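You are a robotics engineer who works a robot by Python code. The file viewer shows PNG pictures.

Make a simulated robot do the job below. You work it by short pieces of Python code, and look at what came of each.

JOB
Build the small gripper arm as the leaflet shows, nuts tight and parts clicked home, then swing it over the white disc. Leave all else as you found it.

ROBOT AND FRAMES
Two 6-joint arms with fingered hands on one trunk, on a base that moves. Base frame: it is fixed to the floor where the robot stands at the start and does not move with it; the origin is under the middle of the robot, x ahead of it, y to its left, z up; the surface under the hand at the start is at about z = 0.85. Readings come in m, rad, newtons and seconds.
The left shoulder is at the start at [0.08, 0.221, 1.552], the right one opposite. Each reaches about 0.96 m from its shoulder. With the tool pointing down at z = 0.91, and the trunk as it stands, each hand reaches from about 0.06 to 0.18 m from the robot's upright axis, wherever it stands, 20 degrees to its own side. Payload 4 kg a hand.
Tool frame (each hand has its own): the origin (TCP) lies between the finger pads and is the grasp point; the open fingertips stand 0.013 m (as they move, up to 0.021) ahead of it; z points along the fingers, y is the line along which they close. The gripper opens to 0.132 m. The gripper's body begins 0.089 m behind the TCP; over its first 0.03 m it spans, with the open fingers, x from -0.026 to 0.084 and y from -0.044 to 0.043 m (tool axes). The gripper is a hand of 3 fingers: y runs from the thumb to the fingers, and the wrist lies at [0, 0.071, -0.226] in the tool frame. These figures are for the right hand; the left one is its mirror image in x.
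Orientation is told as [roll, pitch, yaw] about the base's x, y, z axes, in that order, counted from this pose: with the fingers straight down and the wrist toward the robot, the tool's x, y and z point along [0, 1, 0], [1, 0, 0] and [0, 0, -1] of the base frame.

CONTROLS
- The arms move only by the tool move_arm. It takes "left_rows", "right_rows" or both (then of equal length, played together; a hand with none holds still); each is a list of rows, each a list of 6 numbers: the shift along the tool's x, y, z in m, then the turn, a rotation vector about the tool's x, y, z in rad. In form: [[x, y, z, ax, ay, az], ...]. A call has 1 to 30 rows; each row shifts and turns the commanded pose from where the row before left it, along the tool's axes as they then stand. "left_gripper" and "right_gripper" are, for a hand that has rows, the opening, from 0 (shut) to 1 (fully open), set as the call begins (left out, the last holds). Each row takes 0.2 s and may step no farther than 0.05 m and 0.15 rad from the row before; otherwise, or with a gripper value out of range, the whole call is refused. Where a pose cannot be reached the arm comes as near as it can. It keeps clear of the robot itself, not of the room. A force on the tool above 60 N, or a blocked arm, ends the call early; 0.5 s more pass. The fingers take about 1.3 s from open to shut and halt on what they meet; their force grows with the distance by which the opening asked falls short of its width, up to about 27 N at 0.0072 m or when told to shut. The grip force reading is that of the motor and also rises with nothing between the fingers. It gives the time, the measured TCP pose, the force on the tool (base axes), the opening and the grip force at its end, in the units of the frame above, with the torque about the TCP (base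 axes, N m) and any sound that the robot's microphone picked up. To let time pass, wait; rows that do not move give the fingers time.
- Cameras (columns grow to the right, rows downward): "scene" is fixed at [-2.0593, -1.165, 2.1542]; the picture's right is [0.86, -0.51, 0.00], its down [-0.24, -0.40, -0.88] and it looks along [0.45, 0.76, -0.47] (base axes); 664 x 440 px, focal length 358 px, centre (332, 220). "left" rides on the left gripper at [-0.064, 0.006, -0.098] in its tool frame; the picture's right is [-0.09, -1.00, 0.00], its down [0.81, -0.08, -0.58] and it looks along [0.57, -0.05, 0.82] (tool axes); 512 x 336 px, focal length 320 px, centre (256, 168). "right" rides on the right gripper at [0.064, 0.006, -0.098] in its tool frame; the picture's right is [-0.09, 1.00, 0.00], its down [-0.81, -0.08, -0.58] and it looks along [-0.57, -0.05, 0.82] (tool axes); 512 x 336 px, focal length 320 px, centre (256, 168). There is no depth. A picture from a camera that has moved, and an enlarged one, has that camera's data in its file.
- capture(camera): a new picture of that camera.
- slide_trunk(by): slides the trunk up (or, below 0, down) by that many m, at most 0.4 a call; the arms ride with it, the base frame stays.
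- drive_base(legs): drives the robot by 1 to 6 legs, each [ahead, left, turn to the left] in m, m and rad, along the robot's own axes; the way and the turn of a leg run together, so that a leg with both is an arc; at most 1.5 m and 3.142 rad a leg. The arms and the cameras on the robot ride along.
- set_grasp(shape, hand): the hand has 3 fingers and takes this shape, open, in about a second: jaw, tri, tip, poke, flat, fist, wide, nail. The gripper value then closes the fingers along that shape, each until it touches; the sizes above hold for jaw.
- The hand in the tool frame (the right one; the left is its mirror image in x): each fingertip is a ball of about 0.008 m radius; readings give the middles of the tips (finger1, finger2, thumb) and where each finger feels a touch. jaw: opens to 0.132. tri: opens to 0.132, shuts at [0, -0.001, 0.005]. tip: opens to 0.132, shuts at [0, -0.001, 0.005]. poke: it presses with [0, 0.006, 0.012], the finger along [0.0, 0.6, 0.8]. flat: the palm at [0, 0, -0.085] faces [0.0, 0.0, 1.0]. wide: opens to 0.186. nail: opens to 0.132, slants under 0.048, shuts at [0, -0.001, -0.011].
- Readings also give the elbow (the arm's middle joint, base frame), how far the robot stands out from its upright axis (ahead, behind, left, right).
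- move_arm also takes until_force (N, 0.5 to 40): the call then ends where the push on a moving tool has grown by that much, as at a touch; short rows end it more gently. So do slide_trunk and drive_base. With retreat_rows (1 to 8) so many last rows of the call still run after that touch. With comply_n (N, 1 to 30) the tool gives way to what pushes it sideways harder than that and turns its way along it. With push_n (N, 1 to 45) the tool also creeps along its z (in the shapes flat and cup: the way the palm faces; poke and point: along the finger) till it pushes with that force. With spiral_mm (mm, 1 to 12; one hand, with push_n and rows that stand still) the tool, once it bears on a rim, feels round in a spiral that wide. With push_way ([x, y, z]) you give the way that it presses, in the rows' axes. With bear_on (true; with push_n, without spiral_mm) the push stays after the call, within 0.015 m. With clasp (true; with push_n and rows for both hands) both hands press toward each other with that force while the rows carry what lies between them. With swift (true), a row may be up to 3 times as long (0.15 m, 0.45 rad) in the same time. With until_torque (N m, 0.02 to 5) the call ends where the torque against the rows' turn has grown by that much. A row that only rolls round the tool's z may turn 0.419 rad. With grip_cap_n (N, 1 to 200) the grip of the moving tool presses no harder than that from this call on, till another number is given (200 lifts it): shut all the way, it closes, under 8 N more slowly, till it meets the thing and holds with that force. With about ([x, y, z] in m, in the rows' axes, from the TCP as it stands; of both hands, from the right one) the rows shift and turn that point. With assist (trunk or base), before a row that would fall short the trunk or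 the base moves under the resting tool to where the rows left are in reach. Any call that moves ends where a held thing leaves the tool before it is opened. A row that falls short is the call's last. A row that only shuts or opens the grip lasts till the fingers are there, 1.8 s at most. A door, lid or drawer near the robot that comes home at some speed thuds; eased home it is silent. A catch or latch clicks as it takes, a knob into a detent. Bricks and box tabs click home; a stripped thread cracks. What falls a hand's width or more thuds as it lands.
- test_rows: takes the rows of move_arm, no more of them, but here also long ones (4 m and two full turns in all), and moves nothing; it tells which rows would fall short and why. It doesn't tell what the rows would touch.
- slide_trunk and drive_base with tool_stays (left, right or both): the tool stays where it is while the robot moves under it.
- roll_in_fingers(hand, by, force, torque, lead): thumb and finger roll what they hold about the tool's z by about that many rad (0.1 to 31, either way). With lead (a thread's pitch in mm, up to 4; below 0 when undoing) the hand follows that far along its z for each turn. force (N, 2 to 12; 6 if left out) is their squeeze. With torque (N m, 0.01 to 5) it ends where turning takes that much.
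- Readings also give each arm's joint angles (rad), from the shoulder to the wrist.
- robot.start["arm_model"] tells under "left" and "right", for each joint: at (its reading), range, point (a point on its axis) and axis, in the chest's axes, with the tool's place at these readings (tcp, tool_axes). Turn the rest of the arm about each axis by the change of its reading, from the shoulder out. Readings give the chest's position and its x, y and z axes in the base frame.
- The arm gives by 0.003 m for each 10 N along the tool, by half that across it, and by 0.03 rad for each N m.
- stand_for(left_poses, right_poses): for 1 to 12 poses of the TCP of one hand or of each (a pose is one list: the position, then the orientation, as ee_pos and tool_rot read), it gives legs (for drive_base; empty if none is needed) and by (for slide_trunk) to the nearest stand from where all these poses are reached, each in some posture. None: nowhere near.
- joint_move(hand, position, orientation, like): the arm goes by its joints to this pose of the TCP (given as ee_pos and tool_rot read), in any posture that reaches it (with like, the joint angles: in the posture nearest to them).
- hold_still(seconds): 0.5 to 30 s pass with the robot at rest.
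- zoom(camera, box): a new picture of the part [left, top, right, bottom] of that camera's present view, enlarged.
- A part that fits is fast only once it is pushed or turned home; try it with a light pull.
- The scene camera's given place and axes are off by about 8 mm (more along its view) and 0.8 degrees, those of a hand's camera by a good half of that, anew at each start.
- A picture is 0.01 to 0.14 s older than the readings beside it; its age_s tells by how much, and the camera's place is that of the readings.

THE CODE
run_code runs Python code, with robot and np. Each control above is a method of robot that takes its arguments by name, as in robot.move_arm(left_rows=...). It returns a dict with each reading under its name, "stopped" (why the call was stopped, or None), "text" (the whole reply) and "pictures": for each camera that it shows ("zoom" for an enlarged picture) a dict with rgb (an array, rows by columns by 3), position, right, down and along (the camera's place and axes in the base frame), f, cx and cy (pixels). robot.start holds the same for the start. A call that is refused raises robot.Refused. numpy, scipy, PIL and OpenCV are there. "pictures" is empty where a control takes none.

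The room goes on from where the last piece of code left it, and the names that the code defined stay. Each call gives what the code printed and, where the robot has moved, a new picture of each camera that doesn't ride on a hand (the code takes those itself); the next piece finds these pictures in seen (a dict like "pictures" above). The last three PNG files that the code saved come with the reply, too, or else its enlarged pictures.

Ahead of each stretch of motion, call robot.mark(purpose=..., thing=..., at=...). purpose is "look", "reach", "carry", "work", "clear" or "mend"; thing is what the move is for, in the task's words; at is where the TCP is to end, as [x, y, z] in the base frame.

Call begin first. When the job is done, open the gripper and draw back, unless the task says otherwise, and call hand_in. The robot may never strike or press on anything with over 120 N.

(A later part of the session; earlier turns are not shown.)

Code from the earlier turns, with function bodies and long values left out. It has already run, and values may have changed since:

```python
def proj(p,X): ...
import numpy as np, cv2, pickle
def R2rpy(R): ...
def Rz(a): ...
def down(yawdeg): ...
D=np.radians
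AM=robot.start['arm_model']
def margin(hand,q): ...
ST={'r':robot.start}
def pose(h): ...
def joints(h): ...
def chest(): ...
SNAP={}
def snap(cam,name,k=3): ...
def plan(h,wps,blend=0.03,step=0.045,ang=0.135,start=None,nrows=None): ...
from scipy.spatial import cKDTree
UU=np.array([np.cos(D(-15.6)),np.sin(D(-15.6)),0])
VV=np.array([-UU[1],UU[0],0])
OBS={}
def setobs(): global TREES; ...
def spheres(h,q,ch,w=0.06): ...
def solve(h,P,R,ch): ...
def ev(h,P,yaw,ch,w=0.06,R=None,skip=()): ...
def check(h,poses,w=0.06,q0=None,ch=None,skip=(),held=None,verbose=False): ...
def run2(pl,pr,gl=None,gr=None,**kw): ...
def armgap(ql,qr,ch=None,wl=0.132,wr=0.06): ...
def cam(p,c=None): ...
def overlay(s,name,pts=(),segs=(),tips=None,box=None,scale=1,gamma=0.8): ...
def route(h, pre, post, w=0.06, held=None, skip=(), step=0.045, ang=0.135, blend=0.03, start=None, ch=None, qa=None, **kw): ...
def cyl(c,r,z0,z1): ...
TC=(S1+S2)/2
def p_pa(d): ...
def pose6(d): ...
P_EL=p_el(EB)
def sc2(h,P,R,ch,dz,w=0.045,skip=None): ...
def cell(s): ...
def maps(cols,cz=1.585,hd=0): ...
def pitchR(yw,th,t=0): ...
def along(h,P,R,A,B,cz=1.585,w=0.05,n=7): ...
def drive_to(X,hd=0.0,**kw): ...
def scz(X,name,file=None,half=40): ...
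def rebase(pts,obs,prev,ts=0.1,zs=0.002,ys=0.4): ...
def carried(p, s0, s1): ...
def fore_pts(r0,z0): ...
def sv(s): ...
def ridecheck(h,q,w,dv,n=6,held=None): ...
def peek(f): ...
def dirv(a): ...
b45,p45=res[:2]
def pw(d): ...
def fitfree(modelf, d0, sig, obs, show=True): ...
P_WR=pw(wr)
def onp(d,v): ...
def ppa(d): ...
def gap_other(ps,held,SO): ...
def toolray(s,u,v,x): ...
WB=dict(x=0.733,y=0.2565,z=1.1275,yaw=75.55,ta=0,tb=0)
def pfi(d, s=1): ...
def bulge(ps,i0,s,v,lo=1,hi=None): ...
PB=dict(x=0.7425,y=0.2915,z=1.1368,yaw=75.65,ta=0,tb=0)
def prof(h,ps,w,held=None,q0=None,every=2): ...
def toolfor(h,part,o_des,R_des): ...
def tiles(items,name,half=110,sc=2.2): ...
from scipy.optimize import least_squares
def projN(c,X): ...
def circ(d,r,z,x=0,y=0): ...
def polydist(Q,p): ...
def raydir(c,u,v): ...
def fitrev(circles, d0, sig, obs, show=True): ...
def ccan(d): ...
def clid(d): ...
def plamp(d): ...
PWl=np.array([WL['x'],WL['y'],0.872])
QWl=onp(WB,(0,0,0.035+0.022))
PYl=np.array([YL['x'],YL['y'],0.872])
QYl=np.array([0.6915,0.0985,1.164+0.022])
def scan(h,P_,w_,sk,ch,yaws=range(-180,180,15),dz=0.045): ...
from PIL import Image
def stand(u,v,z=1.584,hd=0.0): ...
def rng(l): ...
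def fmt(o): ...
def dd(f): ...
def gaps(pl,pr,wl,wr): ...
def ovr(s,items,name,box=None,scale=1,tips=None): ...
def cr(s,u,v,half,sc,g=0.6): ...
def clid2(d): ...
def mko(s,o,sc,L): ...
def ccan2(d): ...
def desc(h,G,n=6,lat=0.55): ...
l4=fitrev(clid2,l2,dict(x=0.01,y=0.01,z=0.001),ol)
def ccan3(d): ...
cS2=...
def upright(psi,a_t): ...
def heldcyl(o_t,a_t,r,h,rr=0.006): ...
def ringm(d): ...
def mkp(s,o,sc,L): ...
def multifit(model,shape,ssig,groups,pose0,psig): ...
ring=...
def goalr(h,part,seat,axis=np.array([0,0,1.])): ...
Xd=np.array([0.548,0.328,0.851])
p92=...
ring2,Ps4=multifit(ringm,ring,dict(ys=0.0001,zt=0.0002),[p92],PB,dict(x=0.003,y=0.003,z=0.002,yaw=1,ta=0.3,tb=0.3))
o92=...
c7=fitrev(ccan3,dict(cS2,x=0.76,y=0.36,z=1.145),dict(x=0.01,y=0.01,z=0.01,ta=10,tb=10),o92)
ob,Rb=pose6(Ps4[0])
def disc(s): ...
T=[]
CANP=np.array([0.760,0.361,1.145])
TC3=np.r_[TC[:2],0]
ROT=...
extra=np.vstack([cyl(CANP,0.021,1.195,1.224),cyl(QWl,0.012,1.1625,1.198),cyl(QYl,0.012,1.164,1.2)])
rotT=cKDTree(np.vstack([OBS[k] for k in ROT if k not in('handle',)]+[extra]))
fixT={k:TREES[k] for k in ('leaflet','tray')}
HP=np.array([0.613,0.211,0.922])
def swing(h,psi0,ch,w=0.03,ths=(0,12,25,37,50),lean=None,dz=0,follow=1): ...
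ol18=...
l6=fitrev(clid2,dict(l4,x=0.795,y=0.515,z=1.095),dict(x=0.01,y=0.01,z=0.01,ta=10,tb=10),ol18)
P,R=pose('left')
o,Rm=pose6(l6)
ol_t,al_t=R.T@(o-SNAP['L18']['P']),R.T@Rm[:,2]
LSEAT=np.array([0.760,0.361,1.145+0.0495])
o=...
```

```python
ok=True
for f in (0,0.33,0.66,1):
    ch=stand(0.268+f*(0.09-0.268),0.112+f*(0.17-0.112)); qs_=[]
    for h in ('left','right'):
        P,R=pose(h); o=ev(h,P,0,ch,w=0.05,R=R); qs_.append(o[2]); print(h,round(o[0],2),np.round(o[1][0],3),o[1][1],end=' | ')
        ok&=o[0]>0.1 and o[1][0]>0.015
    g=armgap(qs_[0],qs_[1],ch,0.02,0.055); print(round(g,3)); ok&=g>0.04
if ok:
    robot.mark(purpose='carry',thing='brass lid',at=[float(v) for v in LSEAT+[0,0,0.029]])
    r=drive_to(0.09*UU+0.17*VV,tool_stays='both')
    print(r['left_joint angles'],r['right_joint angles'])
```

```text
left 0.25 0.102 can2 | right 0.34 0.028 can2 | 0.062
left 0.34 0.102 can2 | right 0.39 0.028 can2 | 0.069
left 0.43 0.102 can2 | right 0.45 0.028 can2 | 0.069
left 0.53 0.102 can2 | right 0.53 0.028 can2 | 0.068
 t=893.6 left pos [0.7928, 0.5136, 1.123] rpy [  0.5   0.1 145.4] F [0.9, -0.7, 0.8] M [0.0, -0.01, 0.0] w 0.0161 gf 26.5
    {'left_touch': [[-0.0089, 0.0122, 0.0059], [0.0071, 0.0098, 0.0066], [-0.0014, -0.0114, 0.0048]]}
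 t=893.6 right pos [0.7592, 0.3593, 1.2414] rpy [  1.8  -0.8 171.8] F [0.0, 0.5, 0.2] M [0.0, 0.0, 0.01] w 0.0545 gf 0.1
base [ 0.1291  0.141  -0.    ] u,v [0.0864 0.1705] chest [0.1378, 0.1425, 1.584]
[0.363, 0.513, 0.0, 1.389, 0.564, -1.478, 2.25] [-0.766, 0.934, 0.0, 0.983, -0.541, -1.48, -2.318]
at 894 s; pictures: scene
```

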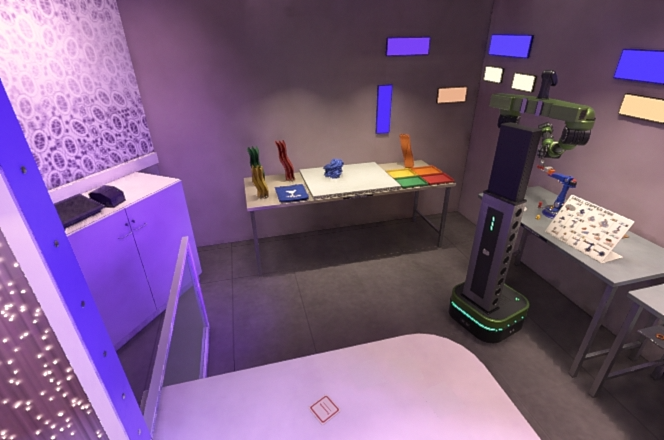

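```python
print({k:np.round(v,4) for k,v in P_WR.items()}); print(WB); print({k:np.round(v,4) for k,v in P_EL.items() if k[0] in 'ltL'}); print(b45)
print(AM['left']['range'])
for nm,X in (('wl',np.array([0.5443,0.0145,0.865])),('yl',np.array([0.5025,0.1405,0.865]))):
    T=[];L=[]
    for s in SNAP:
        p=cam(s); d=X-p['position']
        if d@p['along']<=0: continue
        u=proj(p,X); H,W=p['rgb'].shape[:2]
        if 50<u[0]<W-50 and 50<u[1]<H-50: L.append((p['f']/np.linalg.norm(d),s,u))
    L.sort(key=lambda a:-a[0])
    for sc_,s,u in L[:12]:
        half=int(sc_*0.03); t=cv2.resize(cr(s,u[0],u[1],half,1,0.7),(380,380),interpolation=cv2.INTER_CUBIC); cv2.putText(t,'%s %d %d h%d'%(s,u[0],u[1],half),(3,15),0,0.5,(255,255,0),1); T.append(t)
    Image.fromarray(np.vstack([np.hstack(T[i:i+4]) for i in range(0,12,4)])).save(nm+'.png')
```

```text
{'tpp': array([0.0151, 0.0145, 0.0352]), 'tpm': array([ 0.0151, -0.0145,  0.0352]), 'tmm': array([-0.0151, -0.0145,  0.0352]), 'tmp': array([-0.0151,  0.0145,  0.0352]), 'tc': array([0.    , 0.    , 0.0352]), 'bpp': array([0.0151, 0.0145, 0.    ]), 'bpm': array([ 0.0151, -0.0145,  0.    ]), 'bmm': array([-0.0151, -0.0145,  0.    ]), 'bmp': array([-0.0151,  0.0145,  0.    ]), 'bc': array([0., 0., 0.]), 'ppp': array([0.0514, 0.0137, 0.009 ]), 'ppm': array([ 0.0514, -0.0137,  0.009 ]), 'pmm': array([ 0.0151, -0.0137,  0.009 ]), 'pmp': array([0.0151, 0.0137, 0.009 ]), 'pc': array([0.0333, 0.    , 0.009 ]), 'qpp': array([0.0514, 0.0137, 0.    ]), 'qpm': array([ 0.0514, -0.0137,  0.    ]), 'qmm': array([ 0.0151, -0.0137,  0.    ]), 'qmp': array([0.0151, 0.0137, 0.    ]), 'qc': array([0.0333, 0.    , 0.    ]), 'fbpp': array([0.0443, 0.008 , 0.009 ]), 'fbpm': array([ 0.0443, -0.008 ,  0.009 ]), 'fbmm': array([ 0.0283, -0.008 ,  0.009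 ]), 'fbmp': array([0.0283, 0.008 , 0.009 ]), 'fbc': array([0.0363, 0.    , 0.009 ]), 'fspp': array([0.0443, 0.008 , 0.025 ]), 'fspm': array([ 0.0443, -0.008 ,  0.025 ]), 'fsmm': array([ 0.0283, -0.008 ,  0.025 ]), 'fsmp': array([0.0283, 0.008 , 0.025 ]), 'fsc': array([0.0363, 0.    , 0.025 ]), 'ftpp': array([0.0423, 0.006 , 0.027 ]), 'ftpm': array([ 0.0423, -0.006 ,  0.027 ]), 'ftmm': array([ 0.0303, -0.006 ,  0.027 ]), 'ftmp': array([0.0303, 0.006 , 0.027 ]), 'ftc': array([0.0363, 0.    , 0.027 ]), 'lbpp': array([0.005 , 0.005 , 0.0352]), 'lbpm': array([ 0.005 , -0.005 ,  0.0352]), 'lbmm': array([-0.005 , -0.005 ,  0.0352]), 'lbmp': array([-0.005 ,  0.005 ,  0.0352]), 'lbc': array([0.    , 0.    , 0.0352]), 'lspp': array([0.005 , 0.005 , 0.0457]), 'lspm': array([ 0.005 , -0.005 ,  0.0457]), 'lsmm': array([-0.005 , -0.005 ,  0.0457]), 'lsmp': array([-0.005 ,  0.005 ,  0.0457]), 'lsc': array([0.    , 0.    , 0.0457]), 'ltpp': array([0.003 , 0.003 , 0.0477]), 'ltpm': array([ 0.003 , -0.003 ,  0.0477]), 'ltmm': array([-0.003 , -0.003 ,  0.0477]), 'ltmp': array([-0.003 ,  0.003 ,  0.0477]), 'ltc': array([0.    , 0.    , 0.0477])}
{'x': 0.733, 'y': 0.2565, 'z': 1.1275, 'yaw': 75.55, 'ta': 0, 'tb': 0}
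{'tpp': array([0.0195, 0.0175, 0.0603]), 'tpm': array([ 0.0195, -0.0175,  0.0603]), 'tmm': array([-0.0195, -0.0175,  0.0603]), 'tmp': array([-0.0195,  0.0175,  0.0603]), 'tc': array([0.    , 0.    , 0.0603]), 'lbpp': array([0.0044, 0.0044, 0.0603]), 'lbpm': array([ 0.0044, -0.0044,  0.0603]), 'lbmm': array([-0.0044, -0.0044,  0.0603]), 'lbmp': array([-0.0044,  0.0044,  0.0603]), 'lbc': array([0.    , 0.    , 0.0603]), 'lspp': array([0.0044, 0.0044, 0.0721]), 'lspm': array([ 0.0044, -0.0044,  0.0721]), 'lsmm': array([-0.0044, -0.0044,  0.0721]), 'lsmp': array([-0.0044,  0.0044,  0.0721]), 'lsc': array([0.    , 0.    , 0.0721]), 'ltpp': array([0.0029, 0.0029, 0.0736]), 'ltpm': array([ 0.0029, -0.0029,  0.0736]), 'ltmm': array([-0.0029, -0.0029,  0.0736]), 'ltmp': array([-0.0029,  0.0029,  0.0736]), 'ltc': array([0.    , 0.    , 0.0736])}
{'x': np.float64(0.6906617911844359), 'y': np.float64(0.09828202646739845), 'z': np.float64(1.1041383632991086), 'yaw': np.float64(75.12256347771292), 'ta': np.float64(-0.11920726884985555), 'tb': np.float64(0.010334334419449313)}
[[-1.8675, 1.8675], [-1.15192, 2.16421], [0.0, 0.0], [0.03491, 2.56563], [-2.86234, 2.86234], [-2.00713, 2.00713], [-3.00197, 3.00197]]
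at 894 s; pictures: wl.png, yl.png
```

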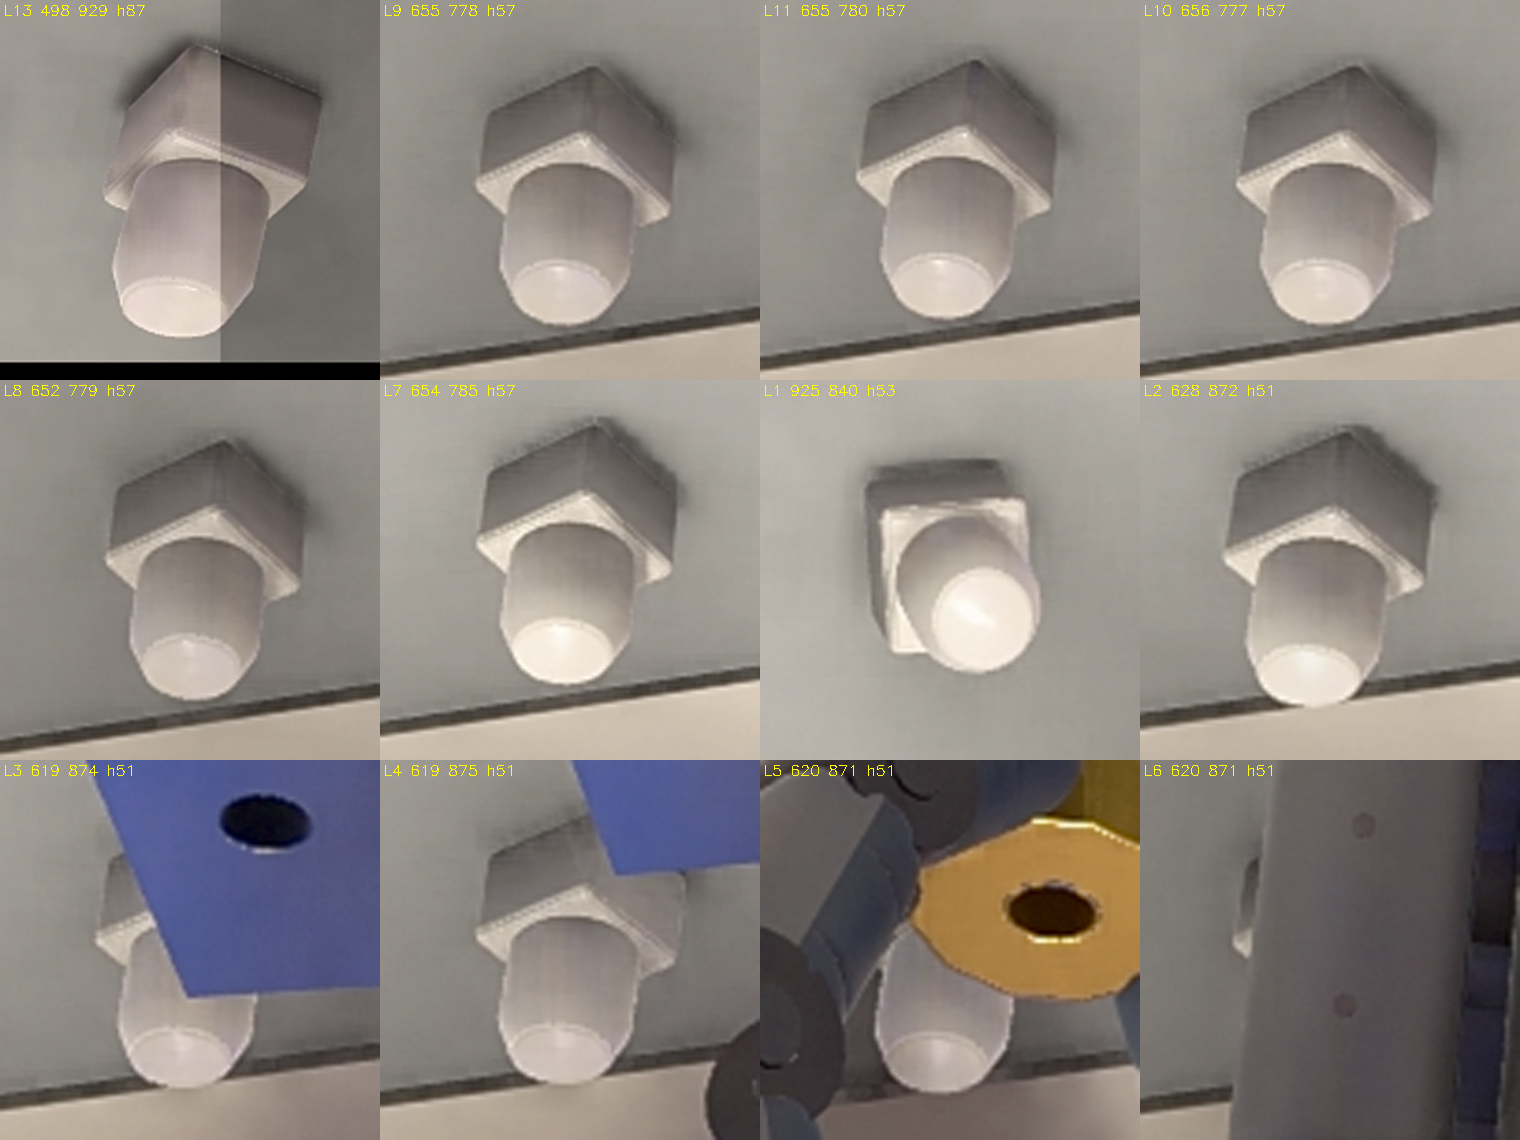

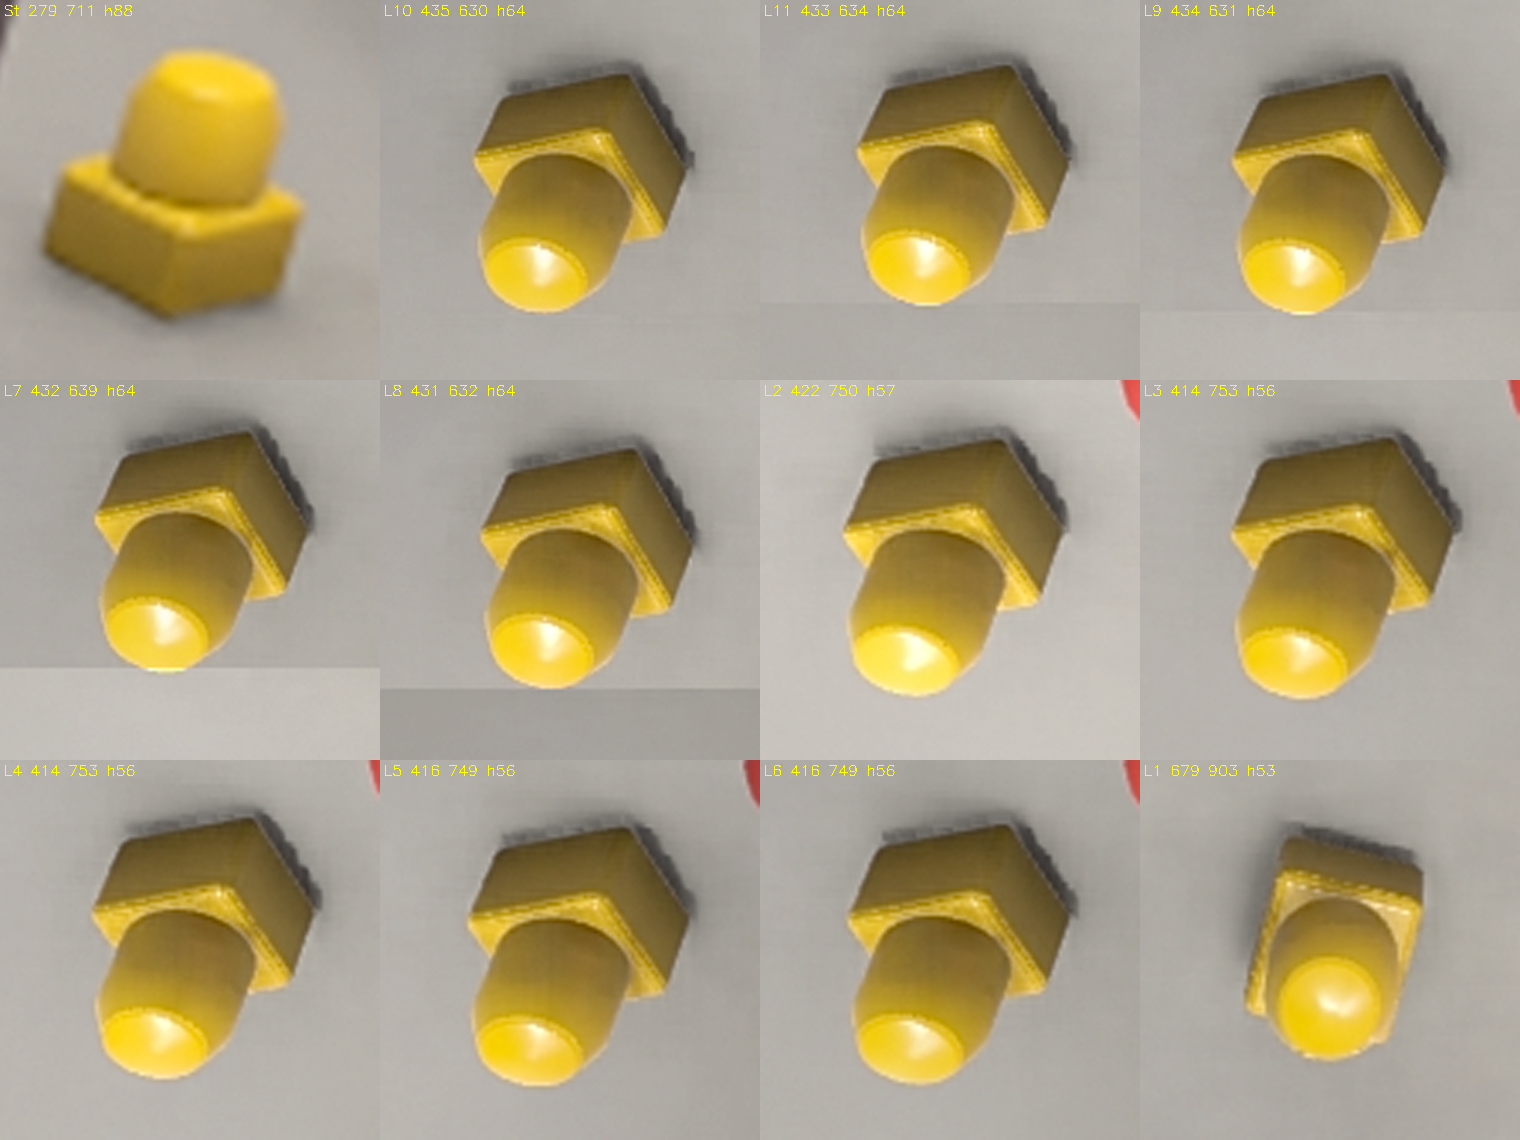

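```python
hl=heldcyl(ol_t,al_t,0.021,0.028)
Rt=upright(142,al_t); HLQ=(LSEAT+[0,0,0.026]-Rt@ol_t,Rt); print(HLQ[0],np.degrees(R2rpy(Rt)))
MID=(np.array([0.783,0.455,1.215]),Rt)
HY=(np.array([0.5025,0.1405,0.925]),down(170))
qm=solve('left',MID[0],MID[1],chest())[0]
pr=route('right',[],[(HY[0]+[-0.003,0.003,0.04],HY[1]),HY],w=0.055,cl=0.05,cp=0.04,other=np.vstack(spheres('left',joints('left'),chest(),0.02)))
qr=check('right',pr,w=0.055); prof('right',pr,0.055)
pl0=plan('left',[(np.array([0.79,0.495,1.175]),Rt),MID],step=0.025)
pl=[pose('left')]*3+pl0
check('left',pl,w=0.02,held=hl); print(gaps(pl,pr,0.02,0.055)); print(np.array([p[0] for p in pr]))
print(armgap(solve('left',HLQ[0]-[0,0,0.026],Rt,chest())[0],qr,wl=0.035,wr=0.045))
```

```text
[0.7601 0.3589 1.2508] [  1.3886  -4.4677 141.9458]
right: 13 rows, ikerr 0.0000, margin 0.31 @3, clear 0.033 yl @12, dq 0.23
0:0.034can2 2:0.036palm 4:0.041wris 6:0.061fore 8:0.079hand 10:0.050yl 12:0.033yl
left: 9 rows, ikerr 0.0000, margin 0.27 @8, clear 0.057 can2 @8, dq 0.07
[0.085 0.113 0.117 0.11  0.081 0.057 0.046 0.049 0.066 0.095 0.128 0.153 0.163]
[[0.7423 0.3425 1.2494]
 [0.7103 0.3155 1.2474]
 [0.6793 0.2925 1.2306]
 [0.6516 0.2729 1.2055]
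 [0.6269 0.2555 1.1759]
 [0.6046 0.2393 1.1439]
 [0.5839 0.2236 1.1106]
 [0.5641 0.2076 1.0767]
 [0.5449 0.1909 1.043 ]
 [0.5259 0.1727 1.0099]
 [0.508  0.1532 0.9771]
 [0.5011 0.1419 0.9439]
 [0.5025 0.1405 0.925 ]]
0.11665166731652125
at 894 s; pictures: none, as the robot has not moved
```

```python
robot.mark(purpose='carry',thing='brass lid (right hand makes way, to the yellow lamp)',at=[float(v) for v in HLQ[0]-[0,0,0.026]])
r=run2(pl,pr,gr=0.044/0.132)
snap('left','L19'); snap('right','R93')
Image.fromarray(SNAP['L19']['rgb']).save('a.png')
```

```text
> left joints allow a turn about the tool's z of: [0.524, -0.698]
  > right joints allow a turn about the tool's z of: [1.396, -0.698]
 t=897.5 left pos [0.7836, 0.4569, 1.2153] rpy [  1.5  -4.6 142. ] F [-0.4, -0.4, 0.2] M [0.01, -0.01, 0.0] w 0.0162 gf 27.4
    {'left_touch': [[-0.0088, 0.012, 0.0046], [0.0071, 0.0089, 0.006], [-0.0011, -0.0098, 0.0055]]}
 t=897.5 right pos [0.5005, 0.1416, 0.9237] rpy [ -0.1   0.  169.9] F [-0.3, 0.2, 0.0] M [0.0, 0.01, 0.04] w 0.0434 gf 0.0
at 897 s; pictures: scene, L19.png, R93.png, a.png
```

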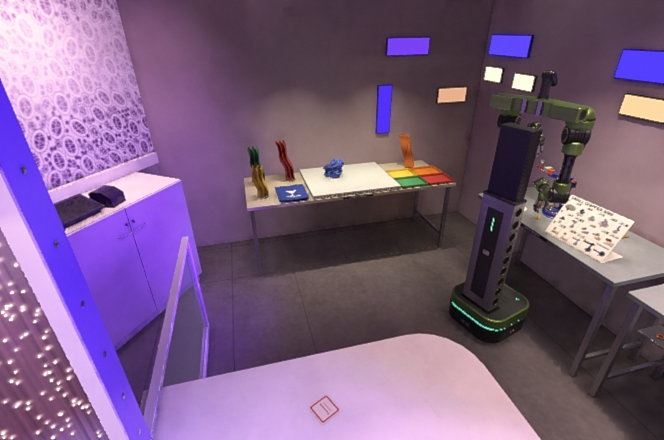

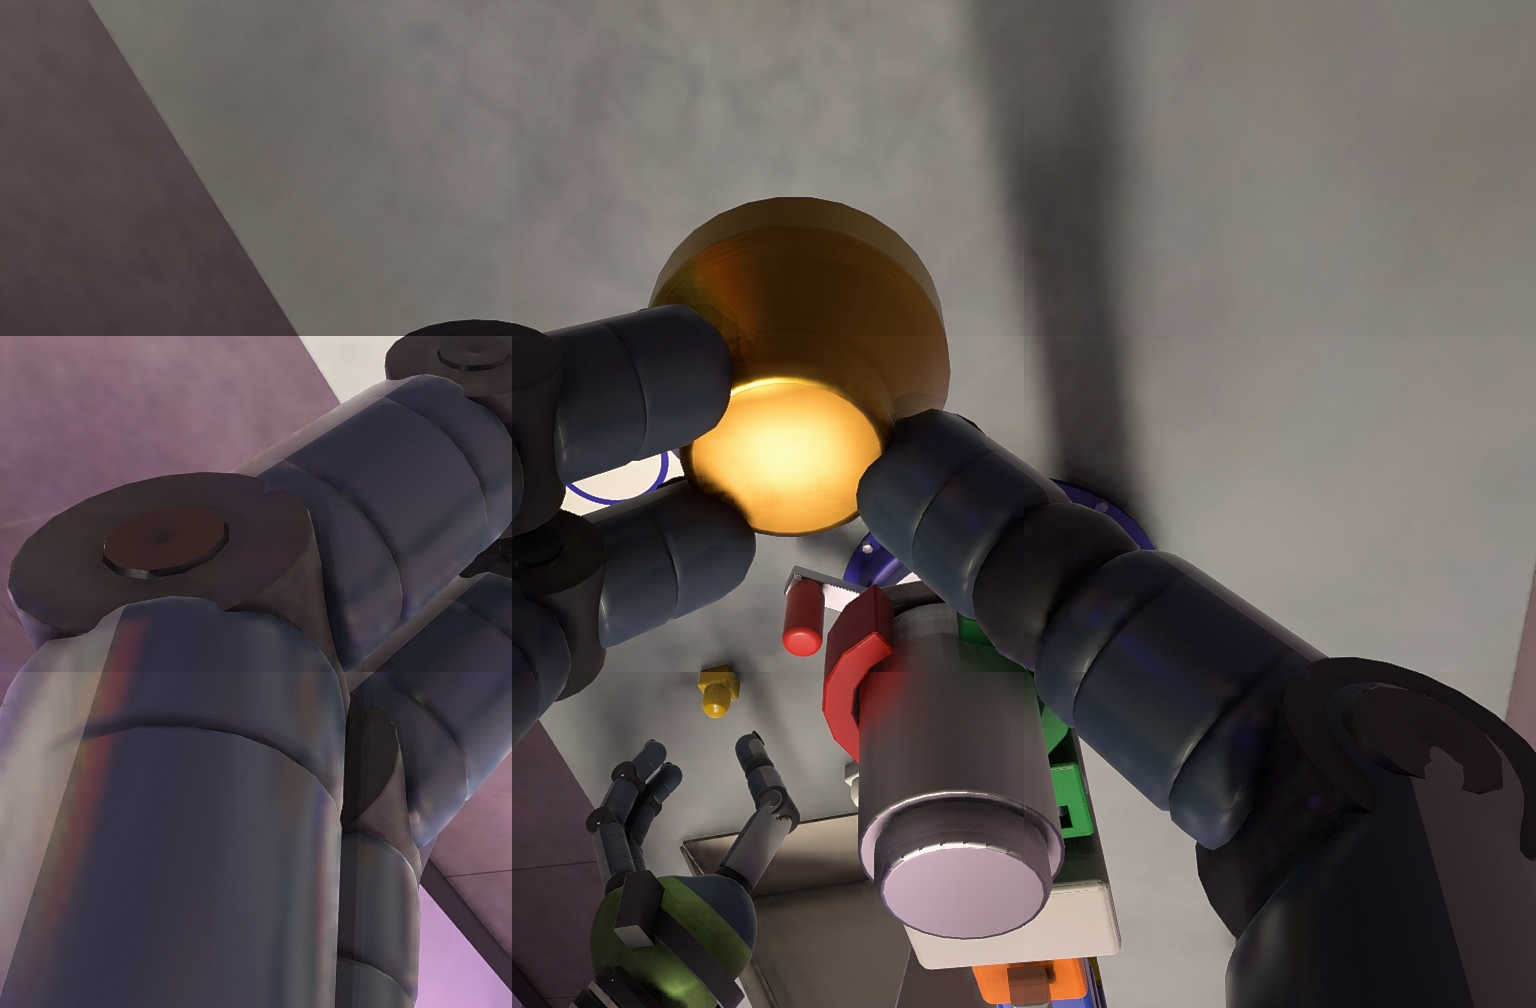

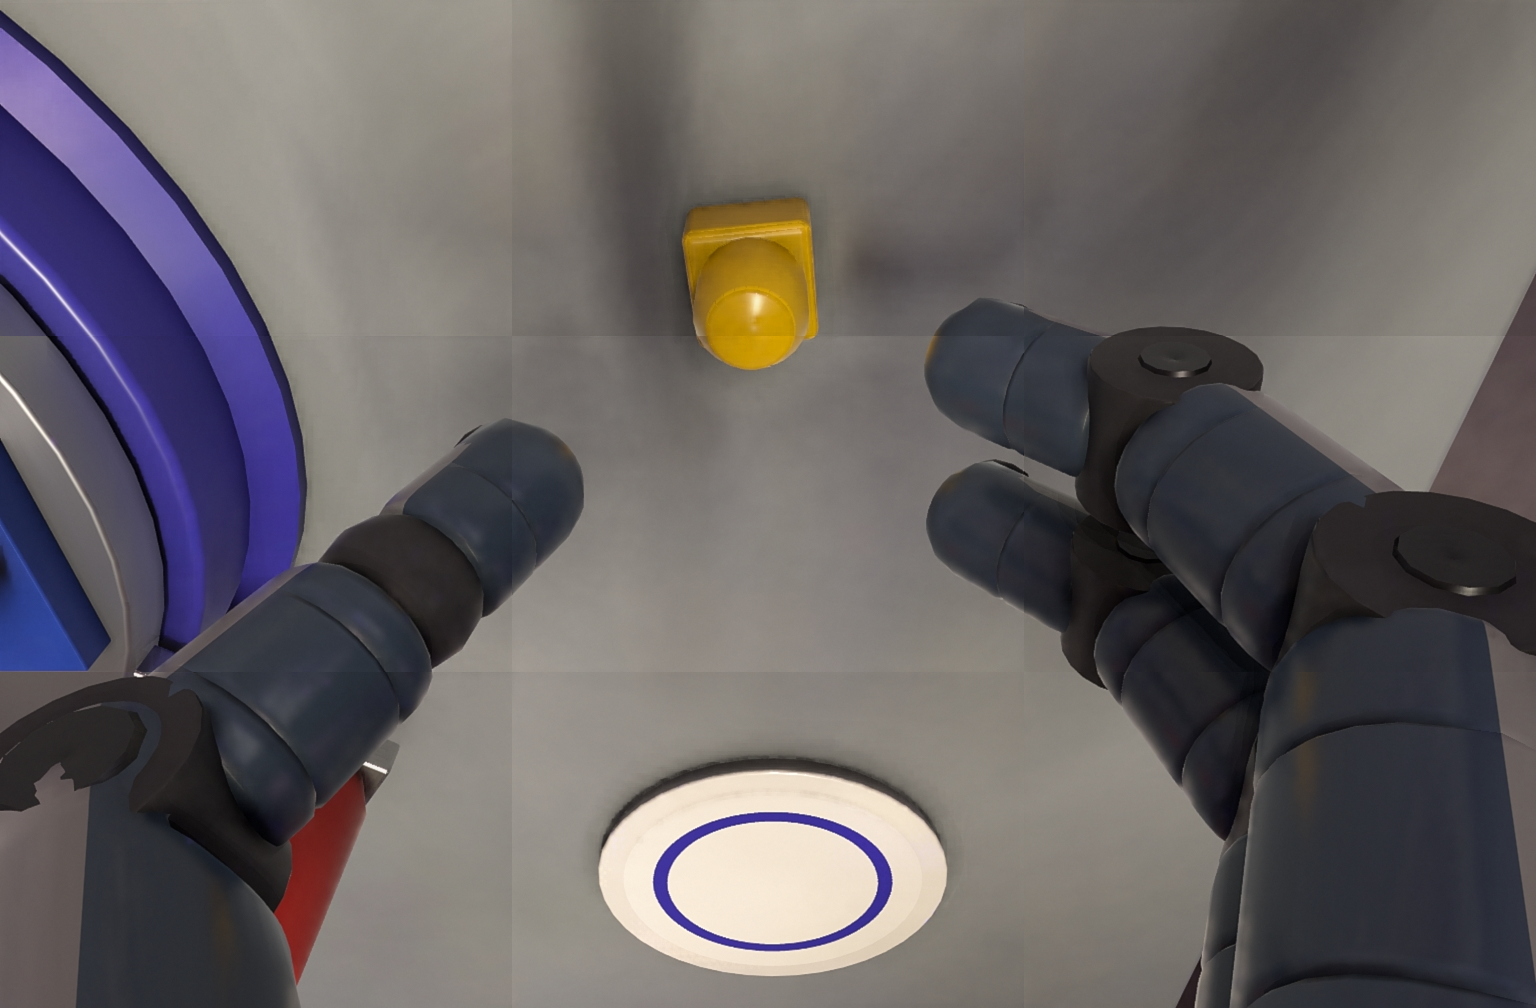

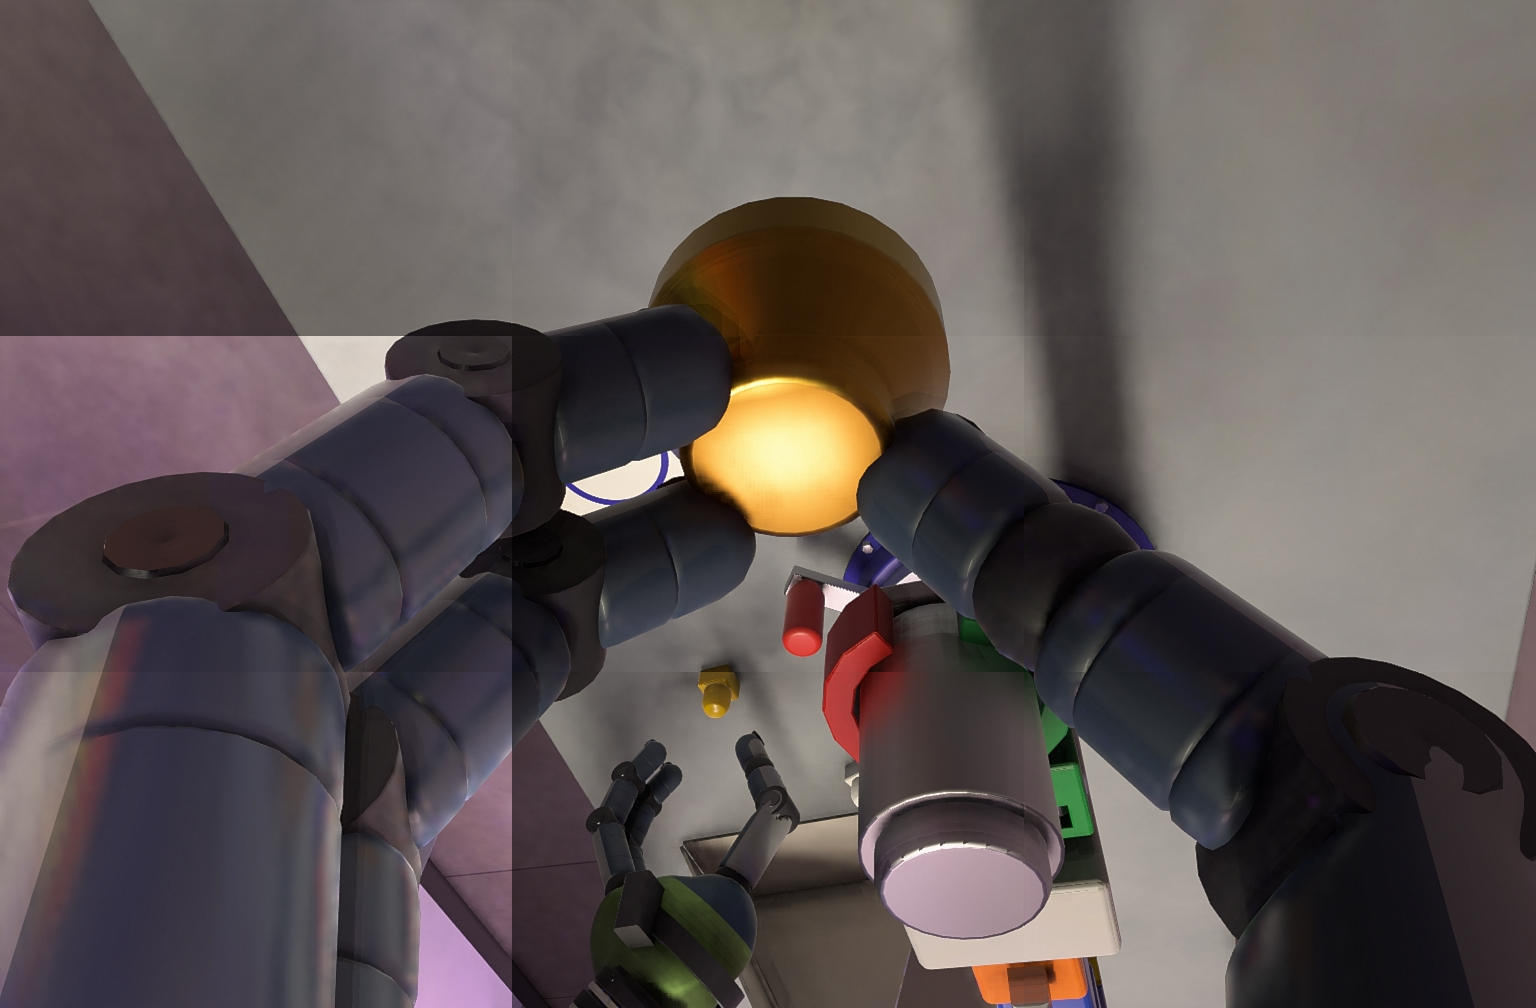

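```python
Image.fromarray(cr('L19',960,760,200,3.2,0.5)).save('a.png'); Image.fromarray(cr('L19',790,370,200,3.2,0.55)).save('b.png')
```

```text
at 897 s; pictures: a.png, b.png
```

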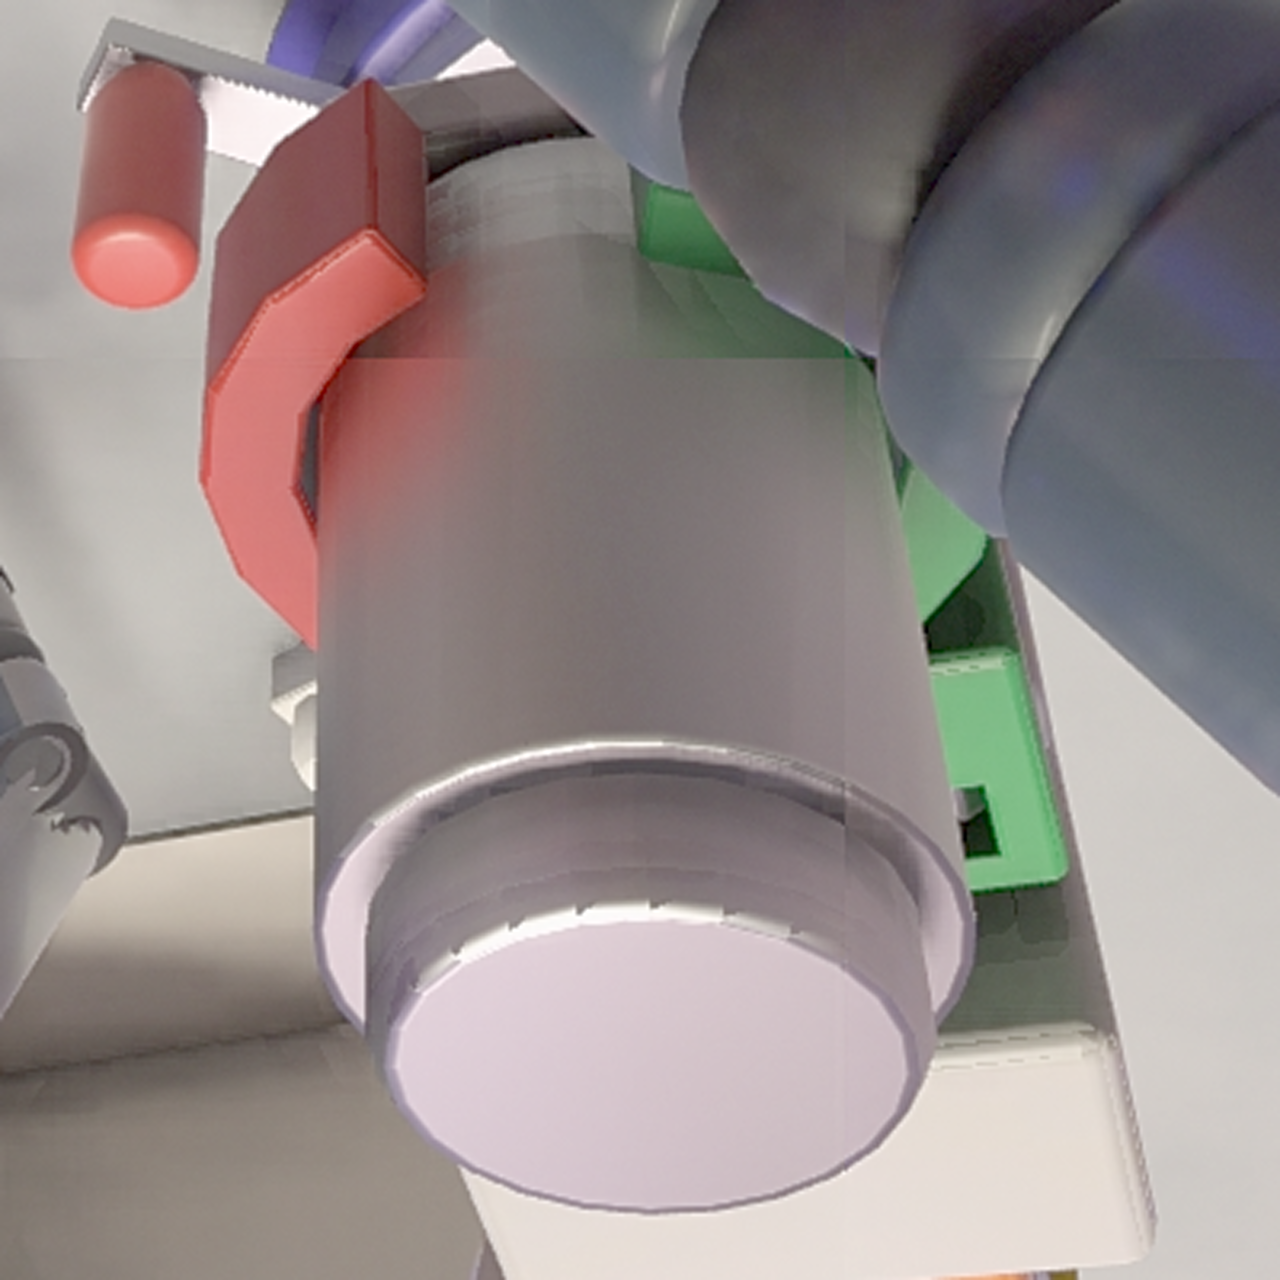

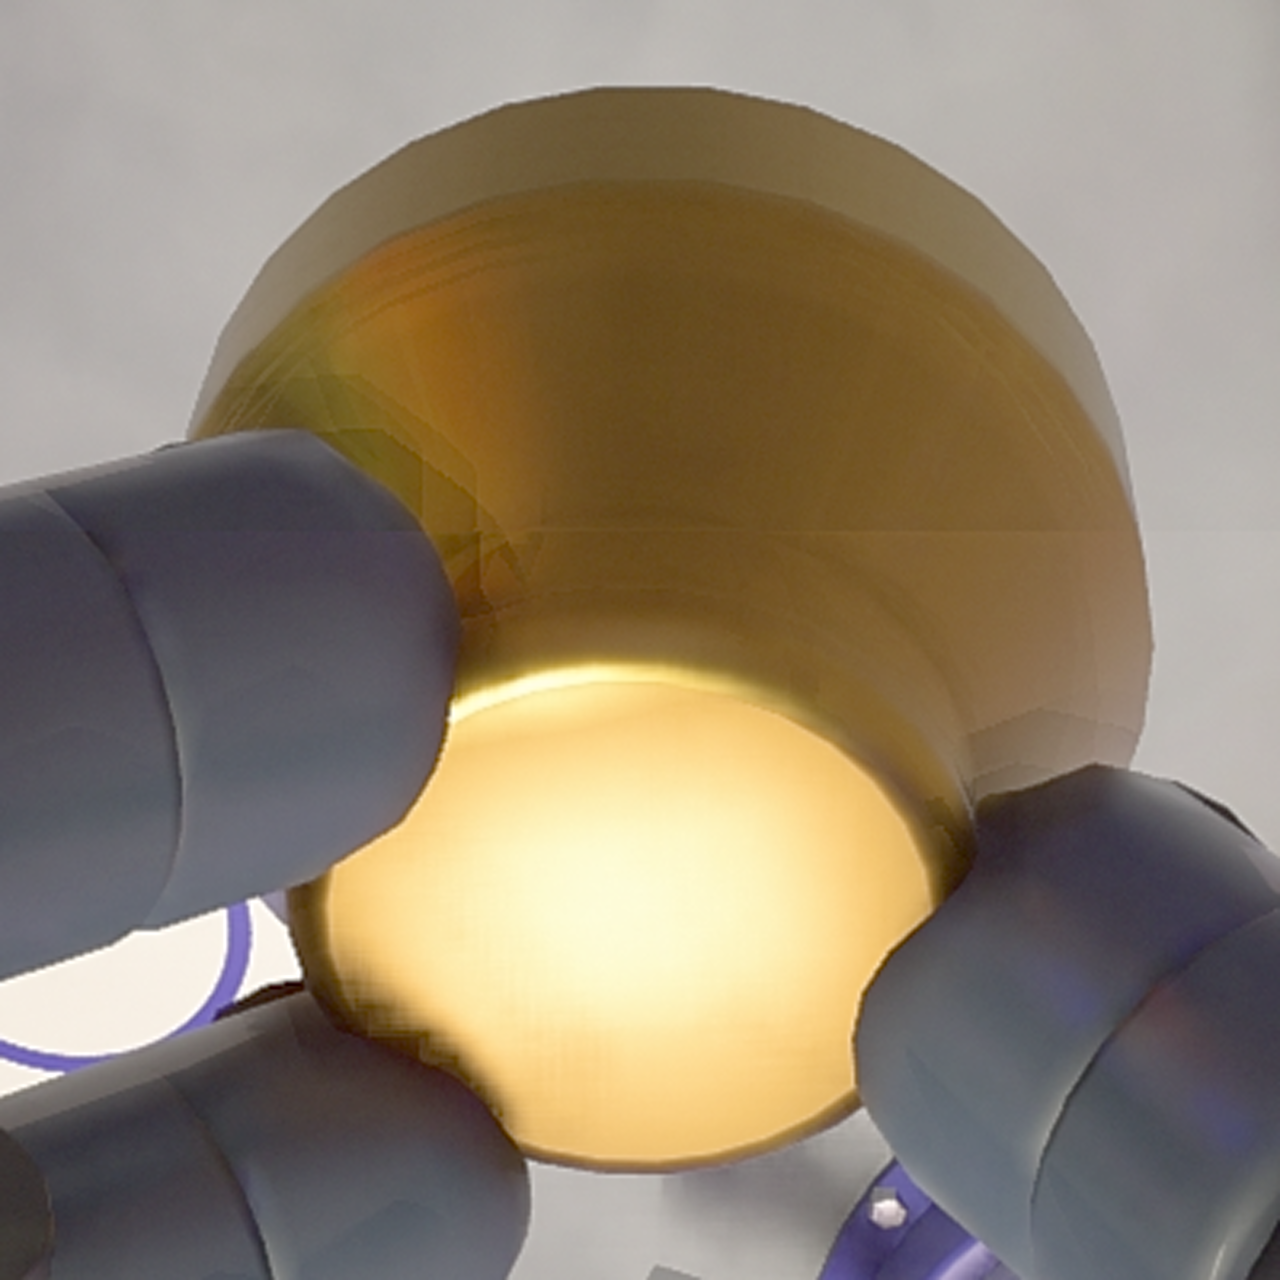

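```python
p19=mkp('L19',(760,560),3.2,dict(ro7=(370,229),ri7=(425,293),ro7b=(370,77),ro6=(270,300),ri6=(355,345),ro5=(207,390),ri5=(305,410),ro4=(199,482),ri4=(293,490),ro3=(240,578),go3=(987,545)))
ring3,Ps5=multifit(ringm,ring,dict(zb=0.002),[p19[:-1]],dict(PB,x=0.742,y=0.29,z=1.136,yaw=75.9),dict(x=0.004,y=0.004,z=0.003,yaw=0.3,ta=0.3,tb=0.3))
o19=mko('L19',(760,560),3.2,{'b':[(560,138),(440,177)],'m':[(560,232)],'s':[(313,920),(976,930),(640,735)],'t':[(398,1065),(907,1062),(650,921),(650,1208)],'side:b':[(319,550),(315,750),(905,540),(938,720)]})
c8=fitrev(ccan3,dict(cS2,x=0.76,y=0.36,z=1.145),dict(x=0.01,y=0.01,z=0.01,ta=0.3,tb=0.3,z1=0.001,z2=0.001,zm=0.001),o19)
o,Rm=pose6(c8); ob,Rb=pose6(Ps5[0]); print('can in palm',Rb.T@(o-ob),Rb.T@Rm[:,2])
ol19=mko('L19',(590,170),3.2,{'b':[(655,86),(500,106),(808,107),(1045,265),(270,255),(1098,360)],'s':[(655,180),(440,218),(860,222),(1154,645)],'t':[(630,680),(328,910),(925,880),(640,1160),(800,728)],'side:k':[(287,900),(970,790)]})
l7=fitrev(clid2,dict(l4,x=0.784,y=0.457,z=1.185),dict(x=0.01,y=0.01,z=0.01,ta=10,tb=10),ol19)
P,R=SNAP['L19']['P'],SNAP['L19']['R']; o,Rm=pose6(l7); print('lid in tool',R.T@(o-P),R.T@Rm[:,2],'axis',Rm[:,2])
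for t in ST['r']['left_fingertips']:
    e=Rm.T@(P+R@np.array(t)-o); print('  r %.4f z %.4f'%(np.hypot(e[0],e[1]),e[2]))
o,Rm=pose6(Ps5[0]); seg_=[[o+Rm@np.array(v) for v in [(0.0905,-0.0157,0),(0.0905,0.0157,0),(0.0905,0.0157,0.006),(0.0905,-0.0157,0.006),(0.0905,-0.0157,0)]]]
overlay('L19','a.png',segs=seg_,box=(820,560,1020,700),scale=6,gamma=0.5)
```

```text
{'zb': '0.0074(0.0004)'}
L19 {'x': 0.7402, 'y': 0.2898, 'z': 1.1387, 'yaw': 75.9449, 'ta': -0.0645, 'tb': 0.0198} rms 0.8 []
{'x': '0.7571(0.0003)', 'y': '0.3585(0.0006)', 'z': '1.1461(0.0007)', 'ta': '0.0805(0.2483)', 'tb': '-0.0197(0.2225)', 'z1': '0.0501(0.0004)', 'z2': '0.0577(0.0004)', 'zm': '0.0088(0.0004)'}
  res [ 1.2 -0.5 -0.2 -0.1  0.1 -0.1 -0.2 -0.2 -0.1  0.  -0.1  0.1 -0.3 -0.2]
can in palm [0.0708 0.0002 0.0075] [-0.0026  0.0001  1.    ]
{'x': '0.7825(0.0001)', 'y': '0.4614(0.0001)', 'z': '1.1837(0.0004)', 'ta': '5.8723(0.3144)', 'tb': '-1.1135(0.3389)'}
  res [-0.6 -0.2  0.1 -0.6 -0.6 -1.8  2.   1.4  1.7  1.  -0.  -1.3 -2.7  0.3 -1.5 -1.   0.5]
lid in tool [-0.0045 -0.0006  0.0306] [ 0.1187  0.0334 -0.9924] axis [-0.0194 -0.1023  0.9946]
  r 0.0195 z 0.0261
  r 0.0170 z 0.0290
  r 0.0157 z 0.0260
at 897 s; pictures: a.png
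```

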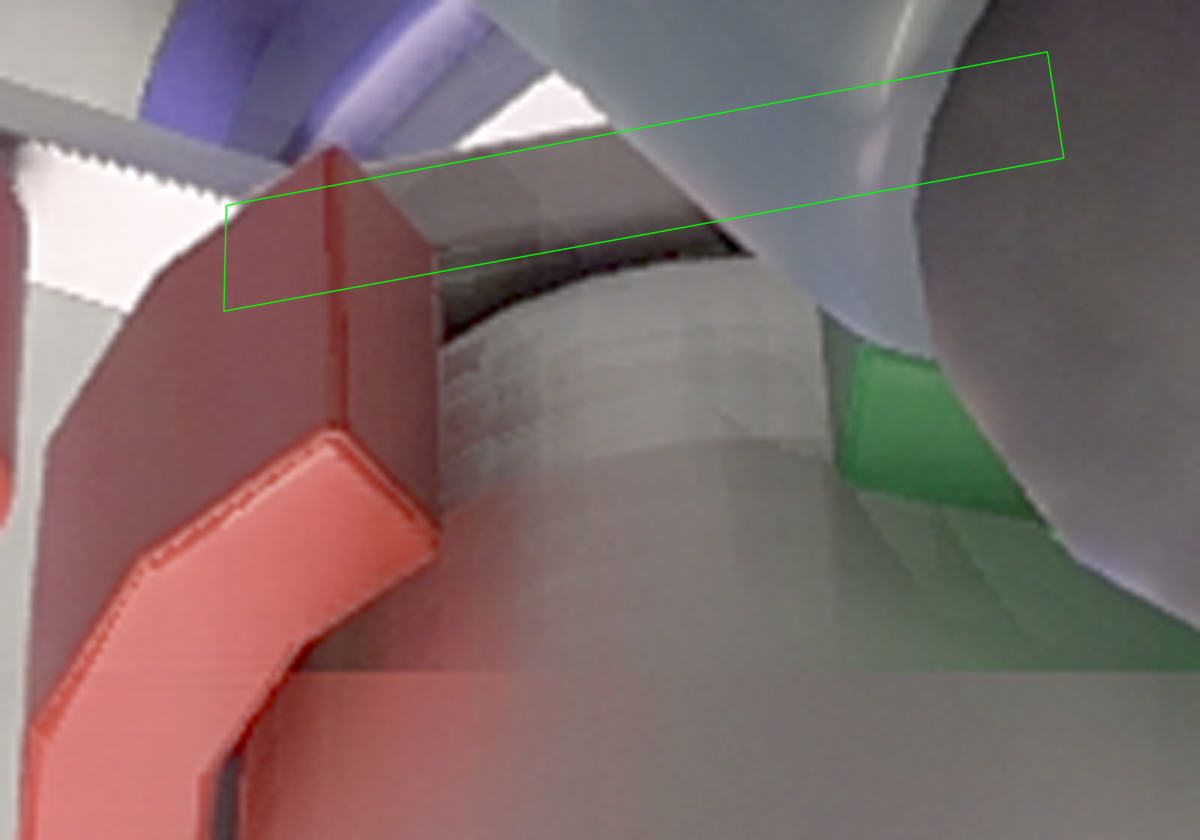

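```python
T=[]
for s in ['R74','R80','R81','R83','R73','R79']:
    u=proj(cam(s),onp(PB,[0.073,0,0.012])); print(s,u)
    t=cr(s,u[0],u[1],85,3,0.8).astype(float); t=np.clip((t-60)*1.8,0,255).astype(np.uint8); cv2.putText(t,'%s %d %d'%(s,u[0],u[1]),(3,15),0,0.5,(255,255,0),1); T.append(t)
Image.fromarray(np.vstack([np.hstack(T[:3]),np.hstack(T[3:])])).save('v.png')
for s in SNAP:
    if s[0]=='R' and s[1:].isdigit() and 52<=int(s[1:])<=66: print(s,np.round(SNAP[s]['P'],3),end='; ')
```

```text
R74 [670.908 628.132]
R80 [659.8325 608.6752]
R81 [675.9408 590.2647]
R83 [571.274  611.0499]
R73 [683.8798 623.7892]
R79 [679.9428 606.6714]
R52 [ 0.737 -0.095  0.956]; R53 [ 0.738 -0.097  0.877]; R54 [ 0.742 -0.098  0.876]; R55 [0.742 0.29  1.212]; R56 [0.742 0.292 1.187]; R57 [0.744 0.293 1.163]; R58 [ 0.224 -0.461  0.927]; R59 [ 0.227 -0.457  0.865]; R60 [ 0.225 -0.46   0.866]; R61 [0.771 0.328 1.201]; R62 [0.767 0.323 1.178]; R63 [0.769 0.325 1.16 ]; R64 [0.767 0.324 1.162]; R65 [0.768 0.323 1.163]; R66 [ 0.29  -0.508  0.924];
at 897 s; pictures: v.png
```

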